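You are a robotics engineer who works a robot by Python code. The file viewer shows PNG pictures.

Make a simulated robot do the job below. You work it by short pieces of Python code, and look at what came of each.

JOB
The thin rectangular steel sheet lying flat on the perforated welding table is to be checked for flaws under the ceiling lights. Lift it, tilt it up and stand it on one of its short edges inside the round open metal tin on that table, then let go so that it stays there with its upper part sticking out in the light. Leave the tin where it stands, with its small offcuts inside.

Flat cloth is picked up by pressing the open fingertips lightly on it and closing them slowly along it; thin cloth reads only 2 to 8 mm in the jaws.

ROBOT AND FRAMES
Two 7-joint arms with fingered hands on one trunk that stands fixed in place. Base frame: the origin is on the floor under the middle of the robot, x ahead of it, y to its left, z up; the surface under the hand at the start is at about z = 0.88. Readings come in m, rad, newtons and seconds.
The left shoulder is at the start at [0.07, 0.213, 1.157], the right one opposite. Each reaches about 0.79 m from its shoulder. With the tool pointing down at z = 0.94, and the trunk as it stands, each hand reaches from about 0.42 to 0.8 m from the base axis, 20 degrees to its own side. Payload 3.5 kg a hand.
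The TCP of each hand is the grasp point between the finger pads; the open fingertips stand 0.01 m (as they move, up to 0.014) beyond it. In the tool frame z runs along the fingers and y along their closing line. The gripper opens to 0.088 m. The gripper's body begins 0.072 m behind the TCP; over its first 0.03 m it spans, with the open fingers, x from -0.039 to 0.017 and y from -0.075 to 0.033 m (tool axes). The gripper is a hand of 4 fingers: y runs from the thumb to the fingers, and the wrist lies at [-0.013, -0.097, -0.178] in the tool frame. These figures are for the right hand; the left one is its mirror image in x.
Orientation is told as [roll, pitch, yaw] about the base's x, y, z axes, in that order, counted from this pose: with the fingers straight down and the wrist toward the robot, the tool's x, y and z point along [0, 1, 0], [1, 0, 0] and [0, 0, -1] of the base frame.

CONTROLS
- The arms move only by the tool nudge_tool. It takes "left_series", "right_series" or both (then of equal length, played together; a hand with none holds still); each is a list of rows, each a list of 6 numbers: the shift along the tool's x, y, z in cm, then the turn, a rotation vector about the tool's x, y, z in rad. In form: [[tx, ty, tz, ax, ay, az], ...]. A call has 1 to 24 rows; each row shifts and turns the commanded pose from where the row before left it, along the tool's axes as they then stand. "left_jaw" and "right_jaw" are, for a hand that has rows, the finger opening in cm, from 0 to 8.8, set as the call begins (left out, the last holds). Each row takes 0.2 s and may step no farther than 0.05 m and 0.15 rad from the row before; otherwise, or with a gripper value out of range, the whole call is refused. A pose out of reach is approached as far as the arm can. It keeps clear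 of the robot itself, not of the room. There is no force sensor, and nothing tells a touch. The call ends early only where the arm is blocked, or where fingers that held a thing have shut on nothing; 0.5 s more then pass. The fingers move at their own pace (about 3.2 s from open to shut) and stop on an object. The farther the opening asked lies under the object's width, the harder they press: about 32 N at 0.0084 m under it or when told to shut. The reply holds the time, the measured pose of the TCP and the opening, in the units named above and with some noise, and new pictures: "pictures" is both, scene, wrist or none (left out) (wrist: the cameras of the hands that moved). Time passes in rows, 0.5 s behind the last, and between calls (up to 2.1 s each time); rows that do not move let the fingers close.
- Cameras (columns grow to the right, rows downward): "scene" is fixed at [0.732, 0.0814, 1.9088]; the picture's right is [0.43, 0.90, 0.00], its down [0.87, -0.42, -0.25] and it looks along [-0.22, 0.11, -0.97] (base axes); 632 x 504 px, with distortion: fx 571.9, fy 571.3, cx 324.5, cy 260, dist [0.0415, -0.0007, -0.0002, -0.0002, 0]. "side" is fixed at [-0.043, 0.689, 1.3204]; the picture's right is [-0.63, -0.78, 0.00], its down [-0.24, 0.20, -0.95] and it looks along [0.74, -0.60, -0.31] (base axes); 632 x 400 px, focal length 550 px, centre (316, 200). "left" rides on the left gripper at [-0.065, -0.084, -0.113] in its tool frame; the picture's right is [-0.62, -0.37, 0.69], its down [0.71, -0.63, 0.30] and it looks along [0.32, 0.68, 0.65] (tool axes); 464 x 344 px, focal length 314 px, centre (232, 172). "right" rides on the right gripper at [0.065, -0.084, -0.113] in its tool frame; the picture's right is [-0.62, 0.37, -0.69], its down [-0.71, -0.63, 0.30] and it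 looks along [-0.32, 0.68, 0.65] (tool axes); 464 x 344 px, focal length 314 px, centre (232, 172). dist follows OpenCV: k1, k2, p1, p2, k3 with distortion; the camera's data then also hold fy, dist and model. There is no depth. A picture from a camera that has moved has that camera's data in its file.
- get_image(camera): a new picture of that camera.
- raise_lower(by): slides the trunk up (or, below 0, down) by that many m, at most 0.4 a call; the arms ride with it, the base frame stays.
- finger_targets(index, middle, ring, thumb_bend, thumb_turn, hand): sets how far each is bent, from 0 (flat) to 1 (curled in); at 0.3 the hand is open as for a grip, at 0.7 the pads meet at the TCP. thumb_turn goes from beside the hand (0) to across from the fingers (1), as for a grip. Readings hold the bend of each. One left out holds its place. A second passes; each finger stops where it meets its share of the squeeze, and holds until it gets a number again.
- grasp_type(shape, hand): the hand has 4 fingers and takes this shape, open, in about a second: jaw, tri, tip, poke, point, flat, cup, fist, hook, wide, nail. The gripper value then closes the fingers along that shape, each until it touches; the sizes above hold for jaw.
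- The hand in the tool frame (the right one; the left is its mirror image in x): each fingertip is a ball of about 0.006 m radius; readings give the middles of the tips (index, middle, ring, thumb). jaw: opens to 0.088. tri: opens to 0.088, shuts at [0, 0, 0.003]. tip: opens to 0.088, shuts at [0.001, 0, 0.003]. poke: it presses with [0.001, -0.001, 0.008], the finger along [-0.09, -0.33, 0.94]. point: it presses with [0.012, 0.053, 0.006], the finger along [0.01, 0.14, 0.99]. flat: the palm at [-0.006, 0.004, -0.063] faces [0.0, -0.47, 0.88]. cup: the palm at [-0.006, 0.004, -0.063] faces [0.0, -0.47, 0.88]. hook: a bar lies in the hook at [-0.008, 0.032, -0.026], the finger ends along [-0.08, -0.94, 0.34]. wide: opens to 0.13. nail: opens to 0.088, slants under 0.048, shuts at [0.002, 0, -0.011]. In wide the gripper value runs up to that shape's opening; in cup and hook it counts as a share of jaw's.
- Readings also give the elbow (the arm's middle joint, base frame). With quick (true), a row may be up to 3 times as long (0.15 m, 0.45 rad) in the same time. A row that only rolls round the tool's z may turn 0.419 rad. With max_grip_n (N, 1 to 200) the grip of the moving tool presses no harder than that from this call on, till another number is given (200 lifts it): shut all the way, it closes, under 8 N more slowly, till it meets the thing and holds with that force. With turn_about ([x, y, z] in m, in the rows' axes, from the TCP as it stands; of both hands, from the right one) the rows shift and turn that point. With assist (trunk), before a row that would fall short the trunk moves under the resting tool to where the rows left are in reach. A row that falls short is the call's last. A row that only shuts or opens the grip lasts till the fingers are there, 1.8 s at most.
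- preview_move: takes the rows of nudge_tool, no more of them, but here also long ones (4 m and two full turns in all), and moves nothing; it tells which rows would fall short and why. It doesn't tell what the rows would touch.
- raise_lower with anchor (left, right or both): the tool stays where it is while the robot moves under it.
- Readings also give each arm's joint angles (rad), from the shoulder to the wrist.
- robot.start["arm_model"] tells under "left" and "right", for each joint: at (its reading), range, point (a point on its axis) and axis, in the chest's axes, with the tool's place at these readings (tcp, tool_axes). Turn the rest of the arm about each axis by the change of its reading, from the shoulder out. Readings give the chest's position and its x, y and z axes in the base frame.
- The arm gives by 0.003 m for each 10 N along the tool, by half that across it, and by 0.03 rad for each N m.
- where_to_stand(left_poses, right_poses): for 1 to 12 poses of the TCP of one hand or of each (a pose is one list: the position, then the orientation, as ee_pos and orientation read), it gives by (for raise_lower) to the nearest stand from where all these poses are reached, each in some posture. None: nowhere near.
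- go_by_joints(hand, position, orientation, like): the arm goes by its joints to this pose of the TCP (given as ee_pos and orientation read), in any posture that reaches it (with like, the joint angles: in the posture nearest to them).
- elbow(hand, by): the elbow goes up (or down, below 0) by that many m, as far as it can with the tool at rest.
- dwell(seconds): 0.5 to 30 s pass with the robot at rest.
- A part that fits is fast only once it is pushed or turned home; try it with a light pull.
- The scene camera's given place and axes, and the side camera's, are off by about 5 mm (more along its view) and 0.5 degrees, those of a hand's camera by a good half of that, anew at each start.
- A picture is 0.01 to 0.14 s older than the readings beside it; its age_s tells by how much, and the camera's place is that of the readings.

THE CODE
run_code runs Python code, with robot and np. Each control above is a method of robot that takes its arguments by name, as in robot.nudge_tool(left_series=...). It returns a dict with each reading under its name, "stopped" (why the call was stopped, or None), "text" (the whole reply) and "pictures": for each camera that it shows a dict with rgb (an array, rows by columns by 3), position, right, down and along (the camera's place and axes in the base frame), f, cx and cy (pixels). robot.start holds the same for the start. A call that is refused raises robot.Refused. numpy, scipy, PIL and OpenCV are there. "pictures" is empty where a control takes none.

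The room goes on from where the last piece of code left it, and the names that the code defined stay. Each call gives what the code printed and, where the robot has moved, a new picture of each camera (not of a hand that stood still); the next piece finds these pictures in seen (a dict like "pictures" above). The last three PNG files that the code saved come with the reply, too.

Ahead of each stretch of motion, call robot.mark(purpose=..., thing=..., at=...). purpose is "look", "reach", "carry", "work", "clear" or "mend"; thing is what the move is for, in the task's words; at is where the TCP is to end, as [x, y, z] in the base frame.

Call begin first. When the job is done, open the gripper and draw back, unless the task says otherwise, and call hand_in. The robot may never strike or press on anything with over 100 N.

Request:
begin()

```text
The code runs in /workdir/runs/start0.
time_s: 0.0
left_ee_pos: [0.4019, 0.3943, 1.1917]
left_orientation: [-0.001, 0.002, 0.0]
left_finger_gap: 0.0873
left_shape: jaw
left_bend: [0.3, 0.3, 0.3, 0.3, 0.97]
left_fingertips: [[-0.0048, 0.0487, 0.0011], [0.008, 0.0504, 0.003], [0.023, 0.0495, -0.0009], [0.0005, -0.05, 0.0004]]
left_joint angles: [2.876, -0.159, -1.173, 1.92, -1.08, -0.515, -0.188]
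left_elbow: [0.1597, 0.1927, 1.4372]
right_ee_pos: [0.5133, -0.0093, 1.2412]
right_orientation: [-0.001, 0.001, 0.001]
right_finger_gap: 0.0877
right_shape: jaw
right_bend: [0.3, 0.3, 0.3, 0.3, 0.97]
right_fingertips: [[0.0053, 0.0488, 0.0018], [-0.0091, 0.0504, 0.0027], [-0.0234, 0.0495, -0.0001], [0.0005, -0.0499, 0.0009]]
right_joint angles: [2.663, 0.012, 1.073, 1.3, 1.215, -0.557, -0.295]
right_elbow: [0.2208, -0.1897, 1.4132]
trunk travel left (down, up): [-0.72, 0.12]
chest position: [0.0039, 0.0015, 1.1559]
chest axes: [[1.0, 0.0, -0.0024], [0.0, 1.0, -0.0009], [0.0024, 0.0009, 1.0]]
at 0 s; pictures: scene, right, left, side
```

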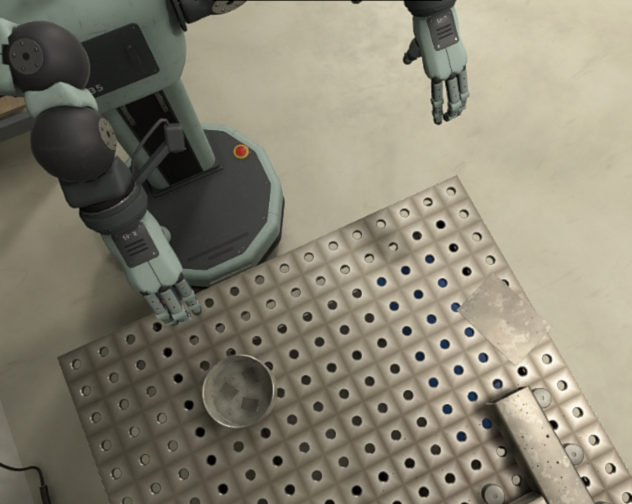

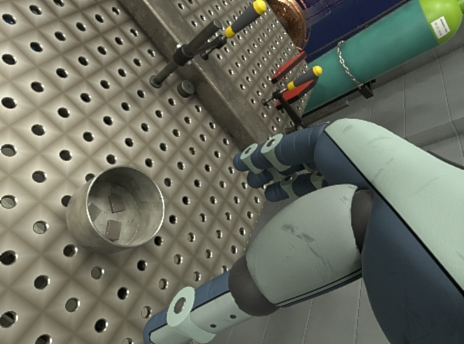

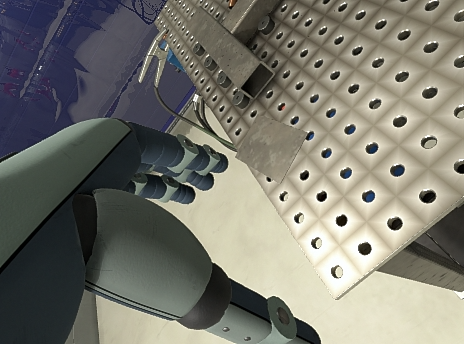

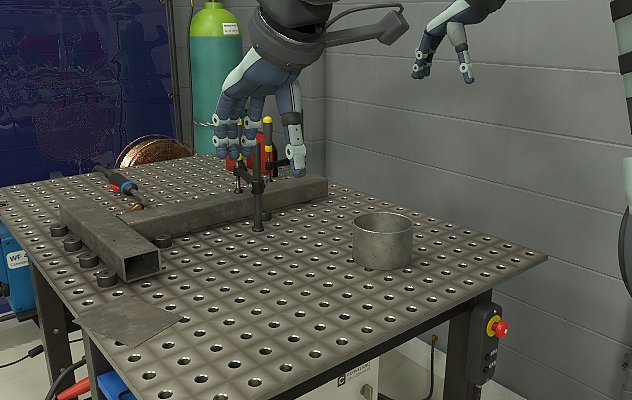

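```python
import cv2, json
from PIL import Image
S=robot.start
print(S.keys())
P=S['pictures']
for k,v in P.items():
    print(k,{a:(b if a!='rgb' else b.shape) for a,b in v.items()})
print(S['arm_model'])
def crop(p,box,s,name):
    im=Image.fromarray(p['rgb']).crop(box)
    im=im.resize((int(im.width*s),int(im.height*s)),Image.BICUBIC); im.save(name)
crop(P['scene'],(430,250,580,400),6,'a.png')
crop(P['side'],(50,270,210,370),6,'b.png')
crop(P['left'],(210,90,330,210),8,'c.png')
```

```text
dict_keys(['stopped', 'text', 'time_s', 'left_ee_pos', 'left_orientation', 'left_finger_gap', 'left_shape', 'left_bend', 'left_fingertips', 'left_joint angles', 'left_elbow', 'right_ee_pos', 'right_orientation', 'right_finger_gap', 'right_shape', 'right_bend', 'right_fingertips', 'right_joint angles', 'right_elbow', 'trunk travel left (down, up)', 'chest position', 'chest axes', 'pictures', 'arm_model'])
scene {'position': array([0.732 , 0.0814, 1.9088]), 'right': array([0.4327, 0.9016, 0.    ]), 'down': array([ 0.874 , -0.4194, -0.2456]), 'along': array([-0.2214,  0.1063, -0.9694]), 'f': 571.9, 'cx': 324.5, 'cy': 260.0, 'fy': 571.3, 'dist': array([ 0.0415, -0.0007, -0.0002, -0.0002,  0.    ]), 'model': 'radial', 'age_s': 0.027, 'rgb': (504, 632, 3)}
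right {'position': array([0.4304, 0.056 , 1.3547]), 'right': array([ 0.3696, -0.6189,  0.6931]), 'down': array([-0.629 , -0.7156, -0.3036]), 'along': array([ 0.6839, -0.3239, -0.6537]), 'f': 313.5, 'cx': 232.0, 'cy': 172.0, 'age_s': 0.045, 'rgb': (344, 464, 3)}
left {'position': array([0.316 , 0.3291, 1.3066]), 'right': array([-0.3686, -0.6205, -0.6922]), 'down': array([-0.6303,  0.7142, -0.3044]), 'along': array([ 0.6832,  0.3241, -0.6543]), 'f': 313.5, 'cx': 232.0, 'cy': 172.0, 'age_s': 0.038, 'rgb': (344, 464, 3)}
side {'position': array([-0.043 ,  0.689 ,  1.3204]), 'right': array([-0.6304, -0.7763,  0.    ]), 'down': array([-0.2406,  0.1954, -0.9507]), 'along': array([ 0.7381, -0.5993, -0.31  ]), 'f': 549.5, 'cx': 316.0, 'cy': 200.0, 'age_s': 0.034, 'rgb': (400, 632, 3)}
{'left': {'at': [2.8756, -0.15917, -1.17338, 1.92021, -1.07966, -0.5154, -0.18832], 'range': [[-1.15192, 2.96706], [-0.40143, 2.56563], [-2.56563, 2.56563], [0.03491, 2.51327], [-1.46608, 1.46608], [-2.00713, 2.00713], [-3.00197, 3.00197]], 'point': [[0.0672, 0.1443, 0.0005], [0.0672, 0.2118, 0.0005], [0.09, 0.1977, 0.0849], [0.155, 0.1911, 0.283], [0.2323, 0.3974, 0.2455], [0.2982, 0.4041, 0.2166], [0.3315, 0.4041, 0.1728]], 'axis': [[0.0, -1.0, -0.0009], [-0.9655, -0.0002, 0.2605], [-0.2572, 0.1594, -0.9531], [-0.8743, 0.3818, 0.2998], [0.3826, 0.1619, 0.9096], [0.1488, -0.9825, 0.1123], [-0.6048, -0.0006, 0.7964]], 'slides': [False, False, False, False, False, False, False], 'tcp': [0.3957, 0.3916, 0.0392], 'tool_axes': [[0.0003, 1.0, 0.001], [1.0, -0.0003, 0.0038], [0.0038, 0.001, -1.0]]}, 'right': {'at': [2.66372, 0.01292, 1.07268, 1.30044, 1.2144, -0.55659, -0.29583], 'range': [[-1.15192, 2.96706], [-0.40143, 2.56563], [-2.56563, 2.56563], [0.03491, 2.51327], [-1.46608, 1.46608], [-2.00713, 2.00713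], [-3.00197, 3.00197]], 'point': [[0.0672, -0.1465, 0.0002], [0.0672, -0.214, 0.0001], [0.1077, -0.2152, 0.0788], [0.2147, -0.1926, 0.2565], [0.343, -0.013, 0.2911], [0.4093, -0.0241, 0.2644], [0.4426, -0.024, 0.2206]], 'axis': [[0.0, -1.0, -0.0009], [0.8891, 0.0004, -0.4577], [0.4577, -0.0138, 0.889], [-0.7782, 0.4774, 0.408], [-0.3262, 0.2479, -0.9122], [-0.2313, -0.9566, -0.1772], [0.6058, 0.0009, -0.7956]], 'slides': [False, False, False, False, False, False, False], 'tcp': [0.5071, -0.0113, 0.087], 'tool_axes': [[-0.0007, 1.0, 0.0006], [1.0, 0.0007, 0.005], [0.005, 0.0006, -1.0]]}}
at 0 s; pictures: a.png, b.png, c.png
```

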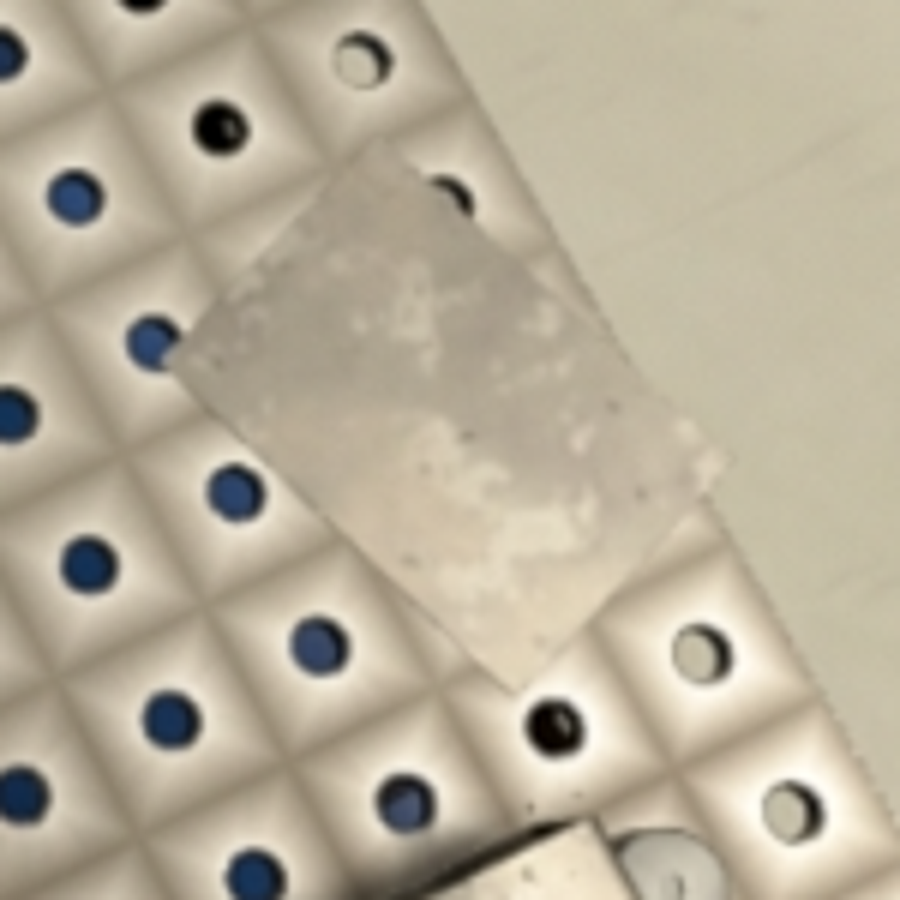

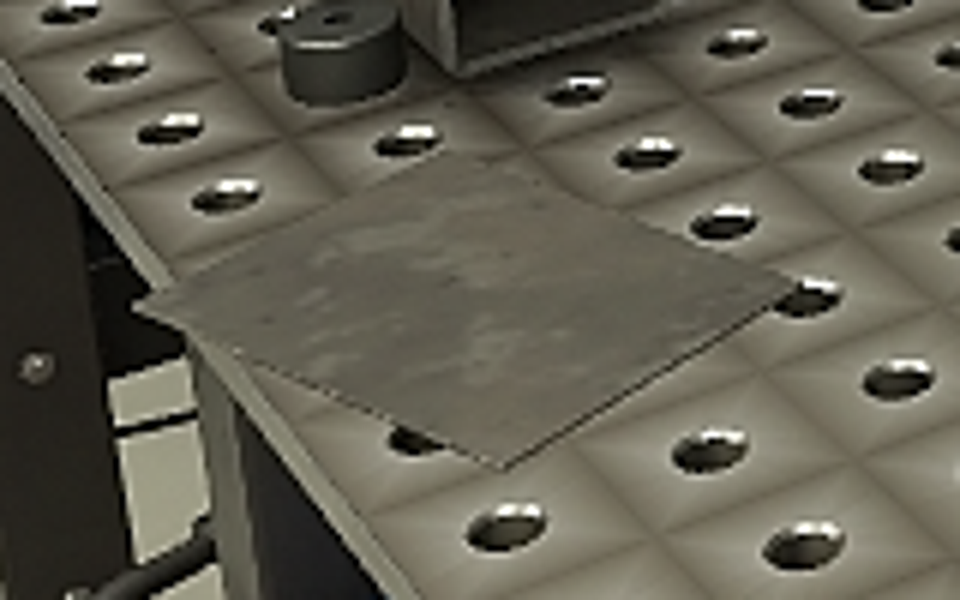

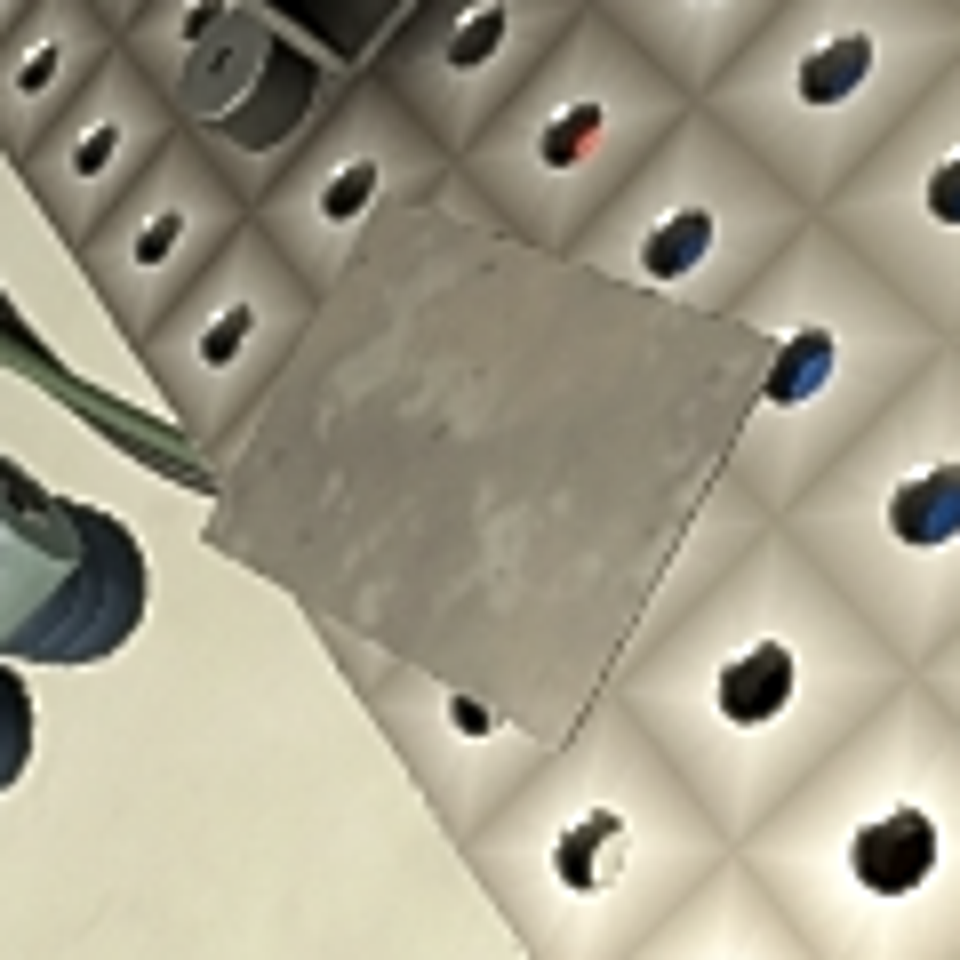

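```python
def ray(p,u,v):
    if 'dist' in p:
        K=np.array([[p['f'],0,p['cx']],[0,p['fy'],p['cy']],[0,0,1]])
        x,y=cv2.undistortPoints(np.array([[[u,v]]],float),K,np.array(p['dist']))[0,0]
    else:
        x=(u-p['cx'])/p['f'];y=(v-p['cy'])/p['f']
    d=p['along']+x*p['right']+y*p['down']
    return np.array(p['position']),d/np.linalg.norm(d)
def onz(p,u,v,z):
    o,d=ray(p,u,v); return o+d*(z-o[2])/d[2]
def proj(p,X):
    X=np.atleast_2d(X)-p['position']
    c=np.stack([X@p['right'],X@p['down'],X@p['along']],1)
    if 'dist' in p:
        K=np.array([[p['f'],0,p['cx']],[0,p['fy'],p['cy']],[0,0,1]])
        return cv2.projectPoints(c,np.zeros(3),np.zeros(3),K,np.array(p['dist']))[0][:,0]
    return np.stack([p['cx']+p['f']*c[:,0]/c[:,2],p['cy']+p['f']*c[:,1]/c[:,2]],1)
def tri(rs):
    A=np.zeros((3,3));b=np.zeros(3)
    for o,d in rs:
        M=np.eye(3)-np.outer(d,d);A+=M;b+=M@o
    X=np.linalg.solve(A,b)
    return X,[round(float(np.linalg.norm(np.cross(X-o,d))),4) for o,d in rs]
np.set_printoptions(precision=4,suppress=True,linewidth=160)
def cp(box,s,u,v): return box[0]+u/s-0.5, box[1]+v/s-0.5
sc=[(378,138),(735,458),(512,693),(163,358)]
sd=[(505,467),(132,305),(462,146),(803,283)]
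lf=[(562,752),(201,537),(390,187),(781,345)]
for a,b,c in zip(sc,sd,lf):
    A=cp((430,250),6,*a);B=cp((50,270),6,*b);C=cp((210,90),8,*c)
    print(tri([ray(P['scene'],*A),ray(P['side'],*B),ray(P['left'],*C)]), onz(P['scene'],*A,.88),onz(P['side'],*B,.88),onz(P['left'],*C,.88))
crop(P['scene'],(190,340,290,440),9,'a.png')
crop(P['side'],(335,195,435,285),9,'b.png')
crop(P['right'],(55,155,175,265),8,'c.png')
```

```text
(array([0.6503, 0.4654, 0.8784]), [0.0027, 0.0036, 0.0054]) [0.6522 0.4625 0.88  ] [0.6452 0.4634 0.88  ] [0.6502 0.4706 0.88  ]
(array([0.7824, 0.5112, 0.8802]), [0.0023, 0.0033, 0.0051]) [0.7832 0.5089 0.88  ] [0.7779 0.5096 0.88  ] [0.7861 0.5168 0.88  ]
(array([0.8134, 0.414 , 0.8812]), [0.0012, 0.0047, 0.0046]) [0.8147 0.4141 0.88  ] [0.8096 0.4109 0.88  ] [0.8184 0.4186 0.88  ]
(array([0.6827, 0.3719, 0.8793]), [0.0016, 0.0031, 0.0041]) [0.6836 0.3703 0.88  ] [0.6791 0.3703 0.88  ] [0.6837 0.3759 0.88  ]
at 0 s; pictures: a.png, b.png, c.png
```

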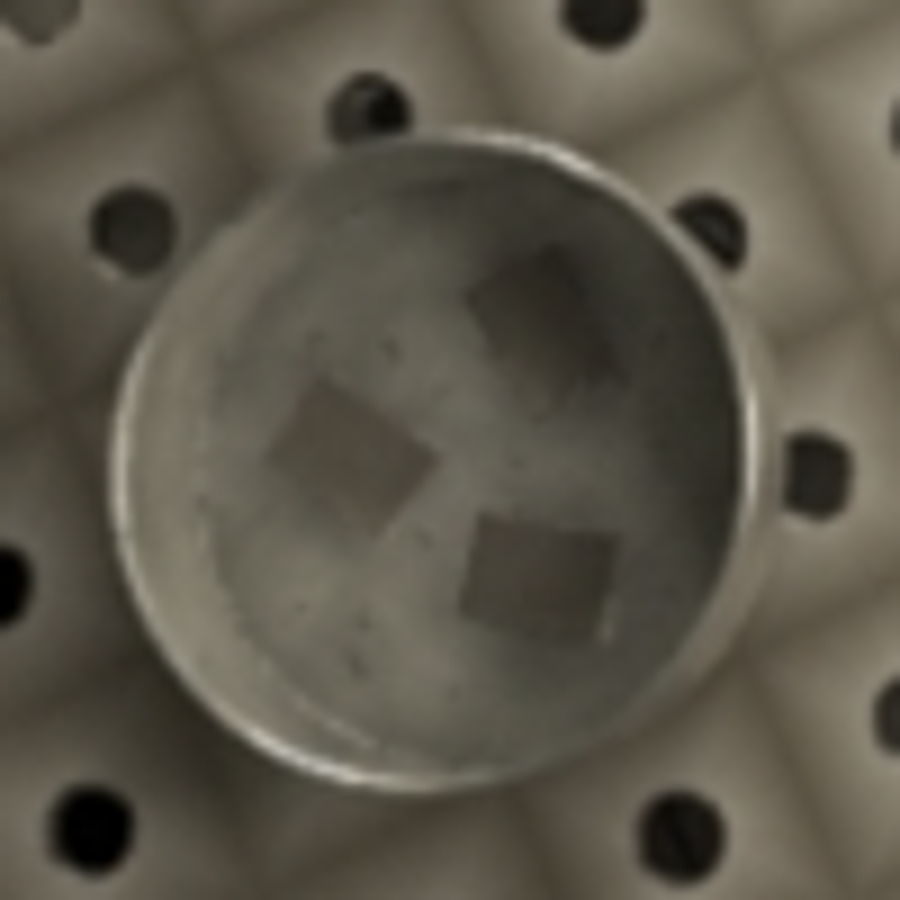

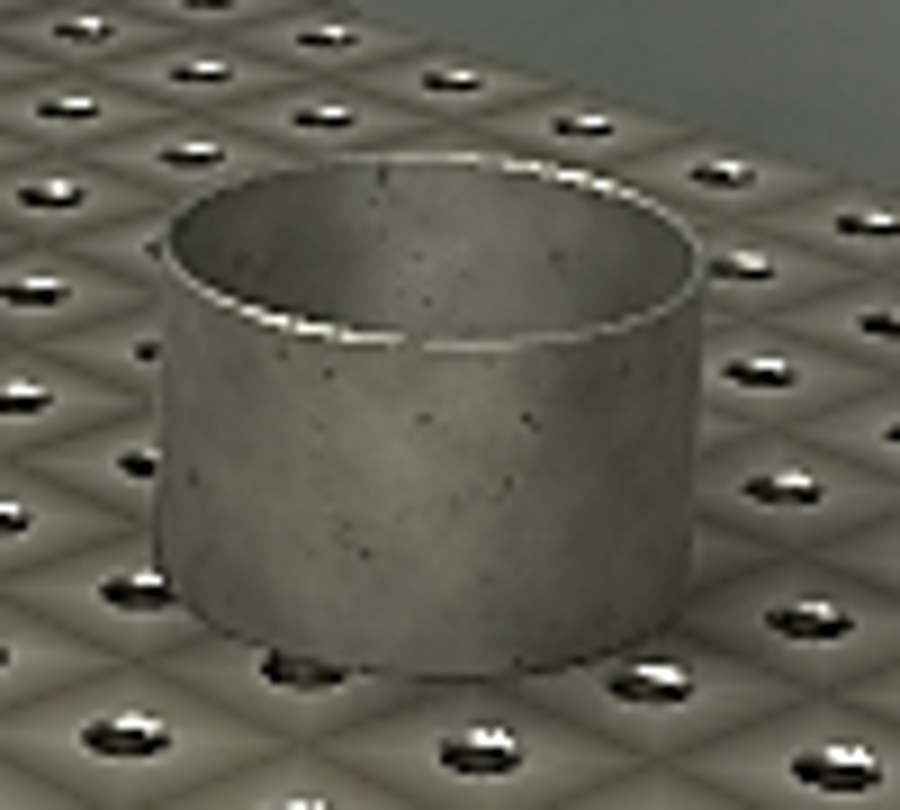

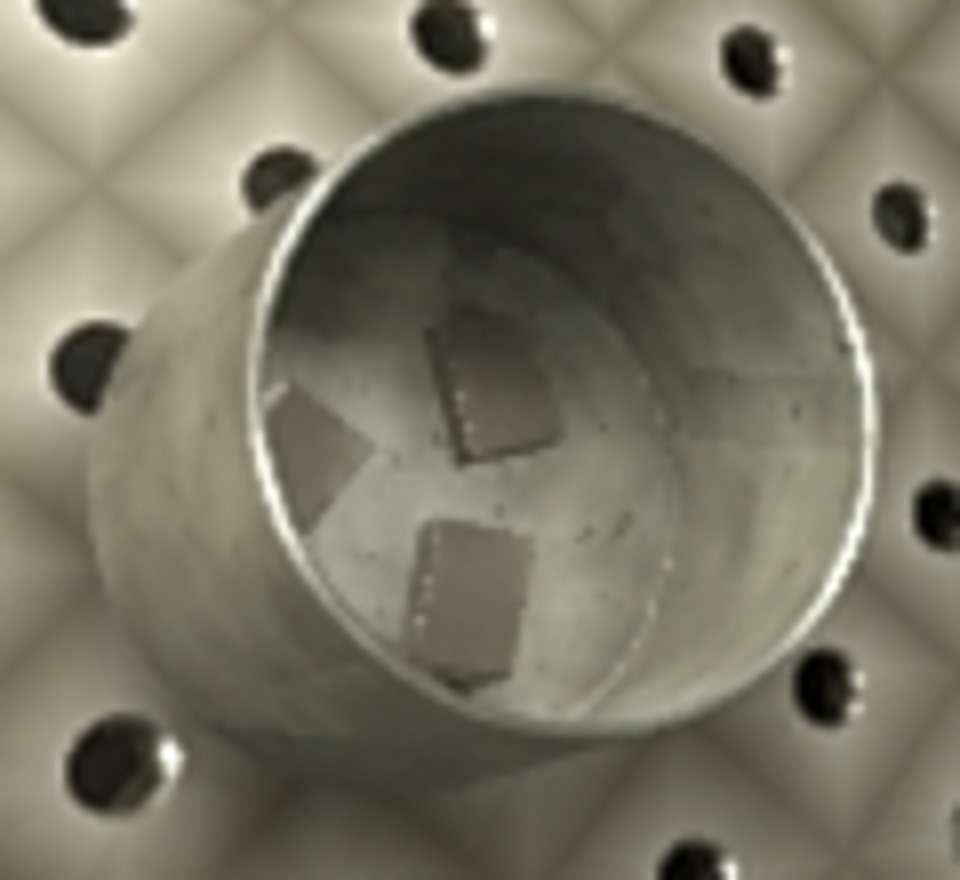

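```python
from scipy.optimize import least_squares
from scipy.spatial.transform import Rotation as Rot
def ortho(p,x0,x1,y0,y1,z,res=0.001):
    xs=np.arange(x1,x0,-res);ys=np.arange(y1,y0,-res)
    X,Y=np.meshgrid(xs,ys,indexing='ij')
    uv=proj(p,np.stack([X.ravel(),Y.ravel(),np.full(X.size,z)],1)).reshape(X.shape+(2,)).astype(np.float32)
    return cv2.remap(p['rgb'],uv[...,0],uv[...,1],cv2.INTER_CUBIC)
def grid(im,x0,x1,y0,y1,res,step=0.05):
    im=im.copy()
    for x in np.arange(np.ceil(x0/step)*step,x1,step):
        r=int(round((x1-x)/res)); cv2.line(im,(0,r),(12,r),(255,0,0),1); cv2.putText(im,'%.2f'%x,(14,r+4),0,0.4,(255,0,0),1)
        for y in np.arange(np.ceil(y0/step)*step,y1,step):
            c=int(round((y1-y)/res)); cv2.drawMarker(im,(c,r),(255,0,0),cv2.MARKER_CROSS,5,1)
    for y in np.arange(np.ceil(y0/step)*step,y1,step):
        c=int(round((y1-y)/res)); cv2.putText(im,'%.2f'%y,(c-14,12),0,0.4,(255,0,0),1)
    return im
b=(0.35,1.0,-0.35,0.6)
Image.fromarray(grid(ortho(P['scene'],*b,.88),*b,0.001)).save('a.png')
Image.fromarray(grid(ortho(P['left'],*b,.88),*b,0.001)).save('b.png')
crop(P['side'],(0,200,560,400),2.5,'c.png')
# tin rim
rim={'scene':[cp((190,340),9,*q) for q in [(118,480),(170,660),(300,765),(420,787),(750,430),(735,330),(670,225),(560,155),(470,135),(135,370)]],
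'side':[cp((335,195),9,*q) for q in [(165,245),(220,300),(320,332),(470,346),(620,325),(703,260),(660,205),(580,178),(450,157),(250,180)]],
'right':[cp((55,155),8,*q) for q in [(255,400),(275,260),(340,170),(540,92),(760,185),(850,330),(870,460),(830,600),(620,728),(420,680),(290,540)]]}
def fr(x,ks):
    r=[]
    for k in ks:
        for q in rim[k]:
            w=onz(P[k],*q,x[2]); r.append((np.hypot(w[0]-x[0],w[1]-x[1])-x[3])*(0.5 if k=='side' else 1))
    return r
for ks in (['scene','side','right'],['scene','side'],['side','right'],['scene','right']):
    s=least_squares(fr,[.65,-.03,.96,.06],args=(ks,)); print(ks,s.x,np.std(s.fun))
print(onz(P['side'],*cp((335,195),9,430,678),.88))
```

```text
['scene', 'side', 'right'] [ 0.6486 -0.0328  0.9526  0.0574] 0.002270538217540628
['scene', 'side'] [ 0.649  -0.0356  0.9521  0.0575] 0.0007950627090894738
['side', 'right'] [ 0.6462 -0.0292  0.9549  0.0569] 0.001362048756497809
['scene', 'right'] [ 0.6508 -0.0332  0.9465  0.058 ] 0.0021855351407523006
[0.6025 0.006  0.88  ]
at 0 s; pictures: a.png, b.png, c.png
```

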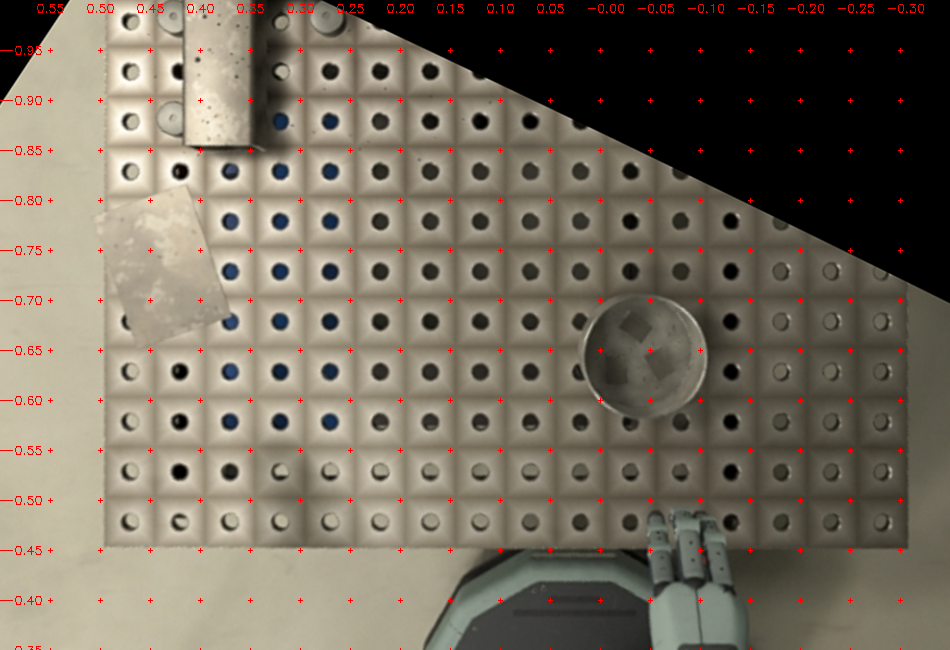

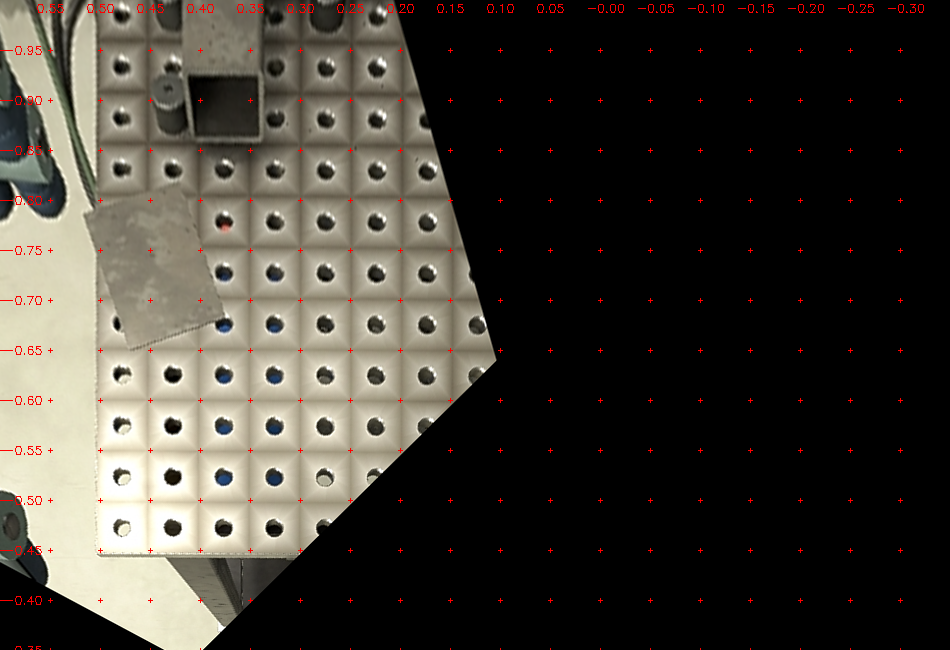

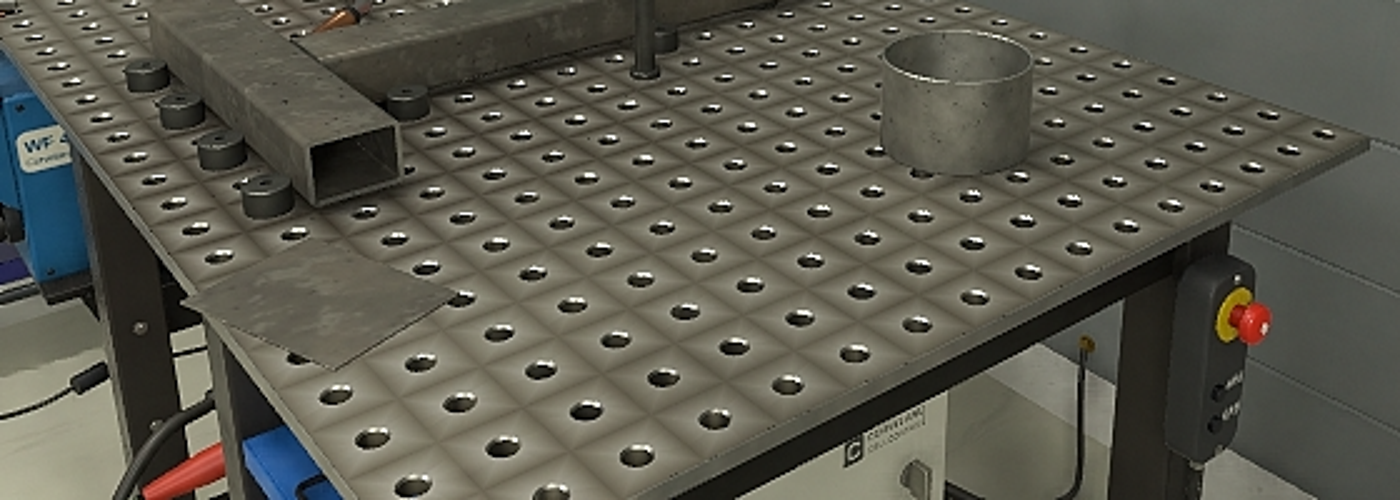

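```python
AM=S['arm_model']['left']
q0=np.array(AM['at']);rng=np.array(AM['range']);pts=np.array(AM['point']);axs=np.array(AM['axis']);axs/=np.linalg.norm(axs,axis=1)[:,None]
R0=np.array([[0,1,0],[1,0,0],[0,0,-1.]]).T
def Rrpy(o): return Rot.from_euler('xyz',o).as_matrix()@R0
def rpy(R): return Rot.from_matrix(R@R0.T).as_euler('xyz')
chestp=np.array(S['chest position']);chestR=np.array(S['chest axes']).T
def fk(q,dz=0,full=False):
    R=np.eye(3);t=np.zeros(3);js=[]
    for i in range(7):
        js.append(R@pts[i]+t)
        Ri=Rot.from_rotvec(axs[i]*(q[i]-q0[i])).as_matrix()
        t=R@(pts[i]-Ri@pts[i])+t;R=R@Ri
    p=chestR@(R@np.array(AM['tcp'])+t)+chestp+[0,0,dz]
    Rt=chestR@R@np.array(AM['tool_axes']).T
    if full: return p,Rt,np.array(js)@chestR.T+chestp+[0,0,dz]
    return p,Rt
print(fk(q0,full=True))
def ik(p,R,qs,dz=0,w=1e-3):
    def f(q):
        a,B=fk(q,dz); return np.r_[a-p,0.3*Rot.from_matrix(B@R.T).as_rotvec(),w*(q-qs)]
    s=least_squares(f,np.clip(qs,rng[:,0]+.021,rng[:,1]-.021),bounds=(rng[:,0]+.02,rng[:,1]-.02),max_nfev=60)
    return s.x,np.linalg.norm(s.fun[:6])
def ikall(p,R,dz=0,n=12):
    r=np.random.default_rng(0);out=[]
    for i in range(n):
        q,e=ik(p,R,q0 if i==0 else r.uniform(rng[:,0],rng[:,1]),dz,1e-4)
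        out.append((e,np.min(np.minimum(q-rng[:,0],rng[:,1]-q)),q))
    ok=[o for o in out if o[0]<1e-3]
    return sorted(ok,key=lambda o:-o[1])[:3] if ok else sorted(out,key=lambda o:o[0])[:1]
def show(name,p,o,dz=0):
    print(name,p,o)
    for e,m,q in ikall(np.array(p),Rrpy(o),dz): print('   e%.4f m%.2f'%(e,m),q,'elbow',fk(q,dz,True)[2][3])
show('press',[.705,.432,.89],[0,0,.32])
show('press c',[.72,.436,.89],[0,0,.32])
show('drag end near',[.47,.40,.89],[0,0,.32])
show('grasp near',[.43,.40,.88],[0,-1.57,0])
show('grasp near',[.43,.40,.88],[0,-1.57,.3])
show('grasp left',[.55,.52,.88],[0,-1.57,-.7])
show('grasp left',[.55,.52,.88],[0,-1.57,-1.57])
for yaw in (0,-.5,-1,-1.57): show('tin',[.648,-.033,1.0],[0,0,yaw])
```

```text
(array([0.3997, 0.3931, 1.1938]), array([[ 0.0003,  1.    ,  0.0014],
       [ 1.    , -0.0003,  0.0001],
       [ 0.0001,  0.0014, -1.    ]]), array([[0.0711, 0.1458, 1.1561],
       [0.0711, 0.2133, 1.156 ],
       [0.0941, 0.1993, 1.2404],
       [0.1596, 0.1929, 1.4384],
       [0.2368, 0.3991, 1.4005],
       [0.3026, 0.4058, 1.3714],
       [0.3358, 0.4058, 1.3275]]))
press [0.705, 0.432, 0.89] [0, 0, 0.32]
   e0.0000 m0.55 [ 1.7177  0.3615 -0.0221  0.5813 -0.0009 -0.4818 -0.0502] elbow [0.3481 0.3183 1.1678]
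   e0.0000 m0.53 [ 1.7087  0.395   0.1697  0.5666  0.1652 -0.4761 -0.2495] elbow [0.3466 0.3224 1.1655]
   e0.0000 m0.51 [ 1.6909  0.3111 -0.3213  0.5403 -0.2697 -0.4667  0.2762] elbow [0.3505 0.3124 1.1622]
press c [0.72, 0.436, 0.89] [0, 0, 0.32]
   e0.0038 m0.16 [ 1.515   0.3559  0.0479  0.1958  0.0003 -0.6716 -0.0471] elbow [0.3461 0.3149 1.1118]
drag end near [0.47, 0.4, 0.89] [0, 0, 0.32]
   e0.0000 m0.52 [ 2.0587  1.3565  0.9037  1.9954  0.9363  0.4893 -0.7482] elbow [0.1545 0.4969 1.18  ]
   e0.0000 m0.48 [ 2.2991  0.1641 -0.5687  2.032  -0.3873  0.3571 -0.0925] elbow [0.3027 0.2769 1.33  ]
   e0.0000 m0.48 [ 2.3359  0.2257 -0.5133  2.0346 -0.3124  0.3479 -0.1299] elbow [0.2937 0.2932 1.3349]
grasp near [0.43, 0.4, 0.88] [0, -1.57, 0]
   e0.0000 m0.09 [ 2.8767  2.4668 -0.3924  1.3883 -1.21   -0.7407 -2.0079] elbow [0.0348 0.389  0.9199]
   e0.0000 m0.03 [ 2.9389  2.4081 -0.5506  1.3393 -1.3601 -0.6574 -1.9306] elbow [0.0491 0.3996 0.9264]
   e0.0000 m0.02 [-0.1567  0.7662  2.4849  1.3068 -1.4455 -0.5994 -1.8893] elbow [0.0586 0.4052 0.9304]
grasp near [0.43, 0.4, 0.88] [0, -1.57, 0.3]
   e0.0000 m0.04 [ 2.9229  2.5275 -0.5159  1.4652 -1.3685 -0.5235 -2.2667] elbow [0.0415 0.3717 0.9071]
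   e0.0000 m0.02 [-0.1811  0.651   2.5351  1.4404 -1.4457 -0.4723 -2.2354] elbow [0.0503 0.379  0.9111]
   e0.0000 m0.02 [ 2.9075  2.5453 -0.4762  1.4758 -1.3321 -0.5458 -2.282 ] elbow [0.0377 0.368  0.9053]
grasp left [0.55, 0.52, 0.88] [0, -1.57, -0.7]
   e0.0650 m0.09 [ 0.8576  0.6624 -0.4892  0.1957  0.0003  1.9144  1.0678] elbow [0.224  0.4056 0.9901]
grasp left [0.55, 0.52, 0.88] [0, -1.57, -1.57]
   e0.1795 m0.02 [ 0.6857  0.8218  2.5456  0.378   0.0109 -1.9871 -1.6623] elbow [0.2243 0.4184 1.0065]
tin [0.648, -0.033, 1.0] [0, 0, 0]
   e0.0000 m0.23 [ 1.8333 -0.1706  1.3425  0.7143  1.1826  0.1297 -0.6677] elbow [0.349  0.1355 1.224 ]
   e0.0000 m0.20 [ 1.5387 -0.1488  2.2313  0.6313  1.2667  0.9459 -1.1893] elbow [0.36   0.147  1.1645]
   e0.0000 m0.19 [ 1.5843 -0.1478  2.109   0.6167  1.2795  0.8276 -1.1153] elbow [0.3591 0.1453 1.1748]
tin [0.648, -0.033, 1.0] [0, 0, -0.5]
   e0.0000 m0.42 [ 1.7819  0.0137  1.4637  0.8439  1.0259  0.0006 -1.188 ] elbow [0.3606 0.1886 1.2149]
   e0.0000 m0.42 [ 1.7819  0.0137  1.4637  0.8439  1.0259  0.0007 -1.188 ] elbow [0.3606 0.1886 1.2149]
   e0.0000 m0.39 [ 1.7392  0.0125  1.5789  0.8112  1.0783  0.0808 -1.2676] elbow [0.3623 0.1881 1.2058]
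tin [0.648, -0.033, 1.0] [0, 0, -1]
   e0.0000 m0.38 [ 1.897  -0.0192  0.9512  0.7814  0.5361 -0.6477 -1.2793] elbow [0.3555 0.1841 1.2345]
   e0.0000 m0.38 [ 1.8767 -0.0202  1.015   0.7515  0.612  -0.6315 -1.3517] elbow [0.3566 0.1828 1.2302]
   e0.0000 m0.37 [ 1.8286 -0.0355  1.1631  0.6611  0.7797 -0.5854 -1.522 ] elbow [0.3583 0.1763 1.2199]
tin [0.648, -0.033, 1.0] [0, 0, -1.57]
   e0.0138 m0.16 [ 1.6871 -0.1895  0.6548  0.1956  0.0004 -1.3268 -1.3527] elbow [0.3583 0.1405 1.1665]
at 0 s; pictures: none, as the robot has not moved
```

```python
for dz in (-.15,-.2,-.25):
  for y,yaw in ((.40,0),(.36,.15),(.36,.3)):
    for pit in (-1.35,-1.57):
        # continue from pressing posture
        q,e=ik(np.array([.47,y,.89]),Rrpy([0,0,yaw]),q0,dz)
        mx=0
        for s in np.linspace(0,1,12):
            q,e=ik(np.array([.47-.09*s,y,.89]),Rrpy([0,pit*s,yaw]),q,dz);mx=max(mx,e)
        q2,e=ik(np.array([.43,y,.88]),Rrpy([0,pit,yaw]),q,dz)
        print(dz,y,yaw,pit,'%.4f %.4f'%(mx,e),q,q2,fk(q2,dz,True)[2][3])
```

```text
-0.15 0.4 0 -1.35 0.0558 0.0000 [ 1.799   2.0051  0.3844  2.2983 -1.1627 -0.2083 -2.2148] [ 2.1716  1.9344  0.1497  2.1735 -1.0962 -0.1128 -2.2057] [0.004  0.4907 0.9254]
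-0.15 0.4 0 -1.57 0.0516 0.0000 [ 2.2403  1.9848 -0.0711  2.132  -1.3767 -0.3704 -2.1886] [ 2.5569  2.06   -0.1818  2.0077 -1.1923 -0.3316 -2.2011] [0.0157 0.4713 0.8708]
-0.15 0.36 0.15 -1.35 0.0315 0.0000 [ 2.2323  1.92   -0.2021  2.4824 -1.3895 -0.0983 -2.6308] [ 2.5576  2.0203 -0.2792  2.3382 -1.1925  0.0191 -2.5999] [0.0196 0.4756 0.8777]
-0.15 0.36 0.15 -1.57 0.0265 0.0000 [ 2.4439  2.1346 -0.2795  2.3091 -1.2958 -0.3362 -2.5848] [ 2.6894  2.2074 -0.3285  2.1663 -1.1624 -0.2633 -2.5702] [0.0158 0.4451 0.8295]
-0.15 0.36 0.3 -1.35 0.0458 0.0000 [ 2.5393  2.03   -0.4723  2.4933 -1.4461 -0.0617 -2.8457] [ 2.7658  2.114  -0.4846  2.3757 -1.3067  0.0791 -2.8403] [0.0347 0.459  0.844 ]
-0.15 0.36 0.3 -1.57 0.0400 0.0000 [ 2.6366  2.141  -0.521   2.3451 -1.4461 -0.2851 -2.7843] [ 2.8389  2.2232 -0.5274  2.1893 -1.3233 -0.1971 -2.7527] [0.0381 0.439  0.8165]
-0.2 0.4 0 -1.35 0.0795 0.0315 [ 2.9471  1.5327 -0.7813  2.2736 -1.4461  0.1201 -2.2391] [ 2.9471  1.4984 -0.7761  2.197  -1.4461  0.1342 -2.1332] [0.0916 0.5091 0.9532]
-0.2 0.4 0 -1.57 0.0636 0.0000 [ 2.0619  2.134   0.336   2.2933 -1.0813 -0.3143 -2.2319] [ 2.3948  2.0997  0.1424  2.1615 -1.0005 -0.2495 -2.2451] [-0.0067  0.4702  0.8299]
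-0.2 0.36 0.15 -1.35 0.0541 0.0000 [ 1.9029  1.795   0.1864  2.4933 -1.4461 -0.0253 -2.5227] [ 2.4331  1.9107 -0.0844  2.4676 -1.2132  0.1586 -2.613 ] [0.0274 0.4907 0.8608]
-0.2 0.36 0.15 -1.57 0.0457 0.0000 [ 2.3485  1.9647 -0.1934  2.466  -1.3943 -0.2157 -2.6349] [ 2.6629  2.0672 -0.2784  2.3115 -1.2135 -0.1197 -2.6096] [0.0278 0.469  0.8122]
-0.2 0.36 0.3 -1.35 0.0625 0.0039 [ 2.4907  1.9274 -0.3171  2.4933 -1.4461  0.0205 -2.7654] [ 2.9073  1.9346 -0.598   2.4933 -1.4461  0.2169 -2.8915] [0.0664 0.4833 0.8335]
-0.2 0.36 0.3 -1.57 0.0559 0.0000 [ 2.5986  2.0446 -0.4269  2.4933 -1.4461 -0.1854 -2.86  ] [ 2.8312  2.1376 -0.4532  2.346  -1.3071 -0.0719 -2.8367] [0.0442 0.4555 0.787 ]
-0.25 0.4 0 -1.35 0.0906 0.0438 [ 2.9471  1.4914 -0.6583  2.3929 -1.4461  0.2471 -2.3324] [ 2.9471  1.3636 -0.6969  2.2613 -1.4461  0.2588 -2.0927] [0.1011 0.506  0.9435]
-0.25 0.4 0 -1.57 0.0771 0.0000 [ 2.0278  2.2328  0.6031  2.4051 -0.861  -0.1952 -2.2087] [ 2.2967  2.1016  0.3905  2.2717 -0.8792 -0.1267 -2.2314] [-0.0158  0.4734  0.7931]
-0.25 0.36 0.15 -1.35 0.0721 0.0144 [ 1.0614  1.7939  1.1283  2.4933 -1.4461  0.0835 -2.354 ] [ 1.2634  1.6313  1.0522  2.4933 -1.4461  0.2879 -2.5065] [0.0735 0.5094 0.8902]
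-0.25 0.36 0.15 -1.57 0.0609 0.0000 [ 2.1508  1.836   0.0846  2.4933 -1.4461 -0.1116 -2.5643] [ 2.6003  1.9599 -0.1326  2.4317 -1.2221  0.0301 -2.631 ] [0.0361 0.4849 0.7922]
-0.25 0.36 0.3 -1.35 0.0773 0.0255 [ 2.1756  1.7831  0.1198  2.4933 -1.4461  0.1579 -2.6331] [ 2.9471  1.8228 -0.4938  2.4933 -1.416   0.3529 -2.8119] [0.0793 0.4957 0.8159]
-0.25 0.36 0.3 -1.57 0.0681 0.0000 [ 2.5931  1.9463 -0.293   2.4933 -1.4461 -0.0801 -2.7985] [ 2.8475  2.0593 -0.3628  2.4726 -1.2933  0.079  -2.9017] [0.0542 0.4691 0.7569]
at 0 s; pictures: none, as the robot has not moved
```

```python
crop(P['side'],(190,0,430,200),4,'a.png')
crop(P['left'],(0,0,464,344),2.2,'b.png')
crop(P['scene'],(0,0,632,504),1.8,'c.png')
```

```text
at 0 s; pictures: a.png, b.png, c.png
```

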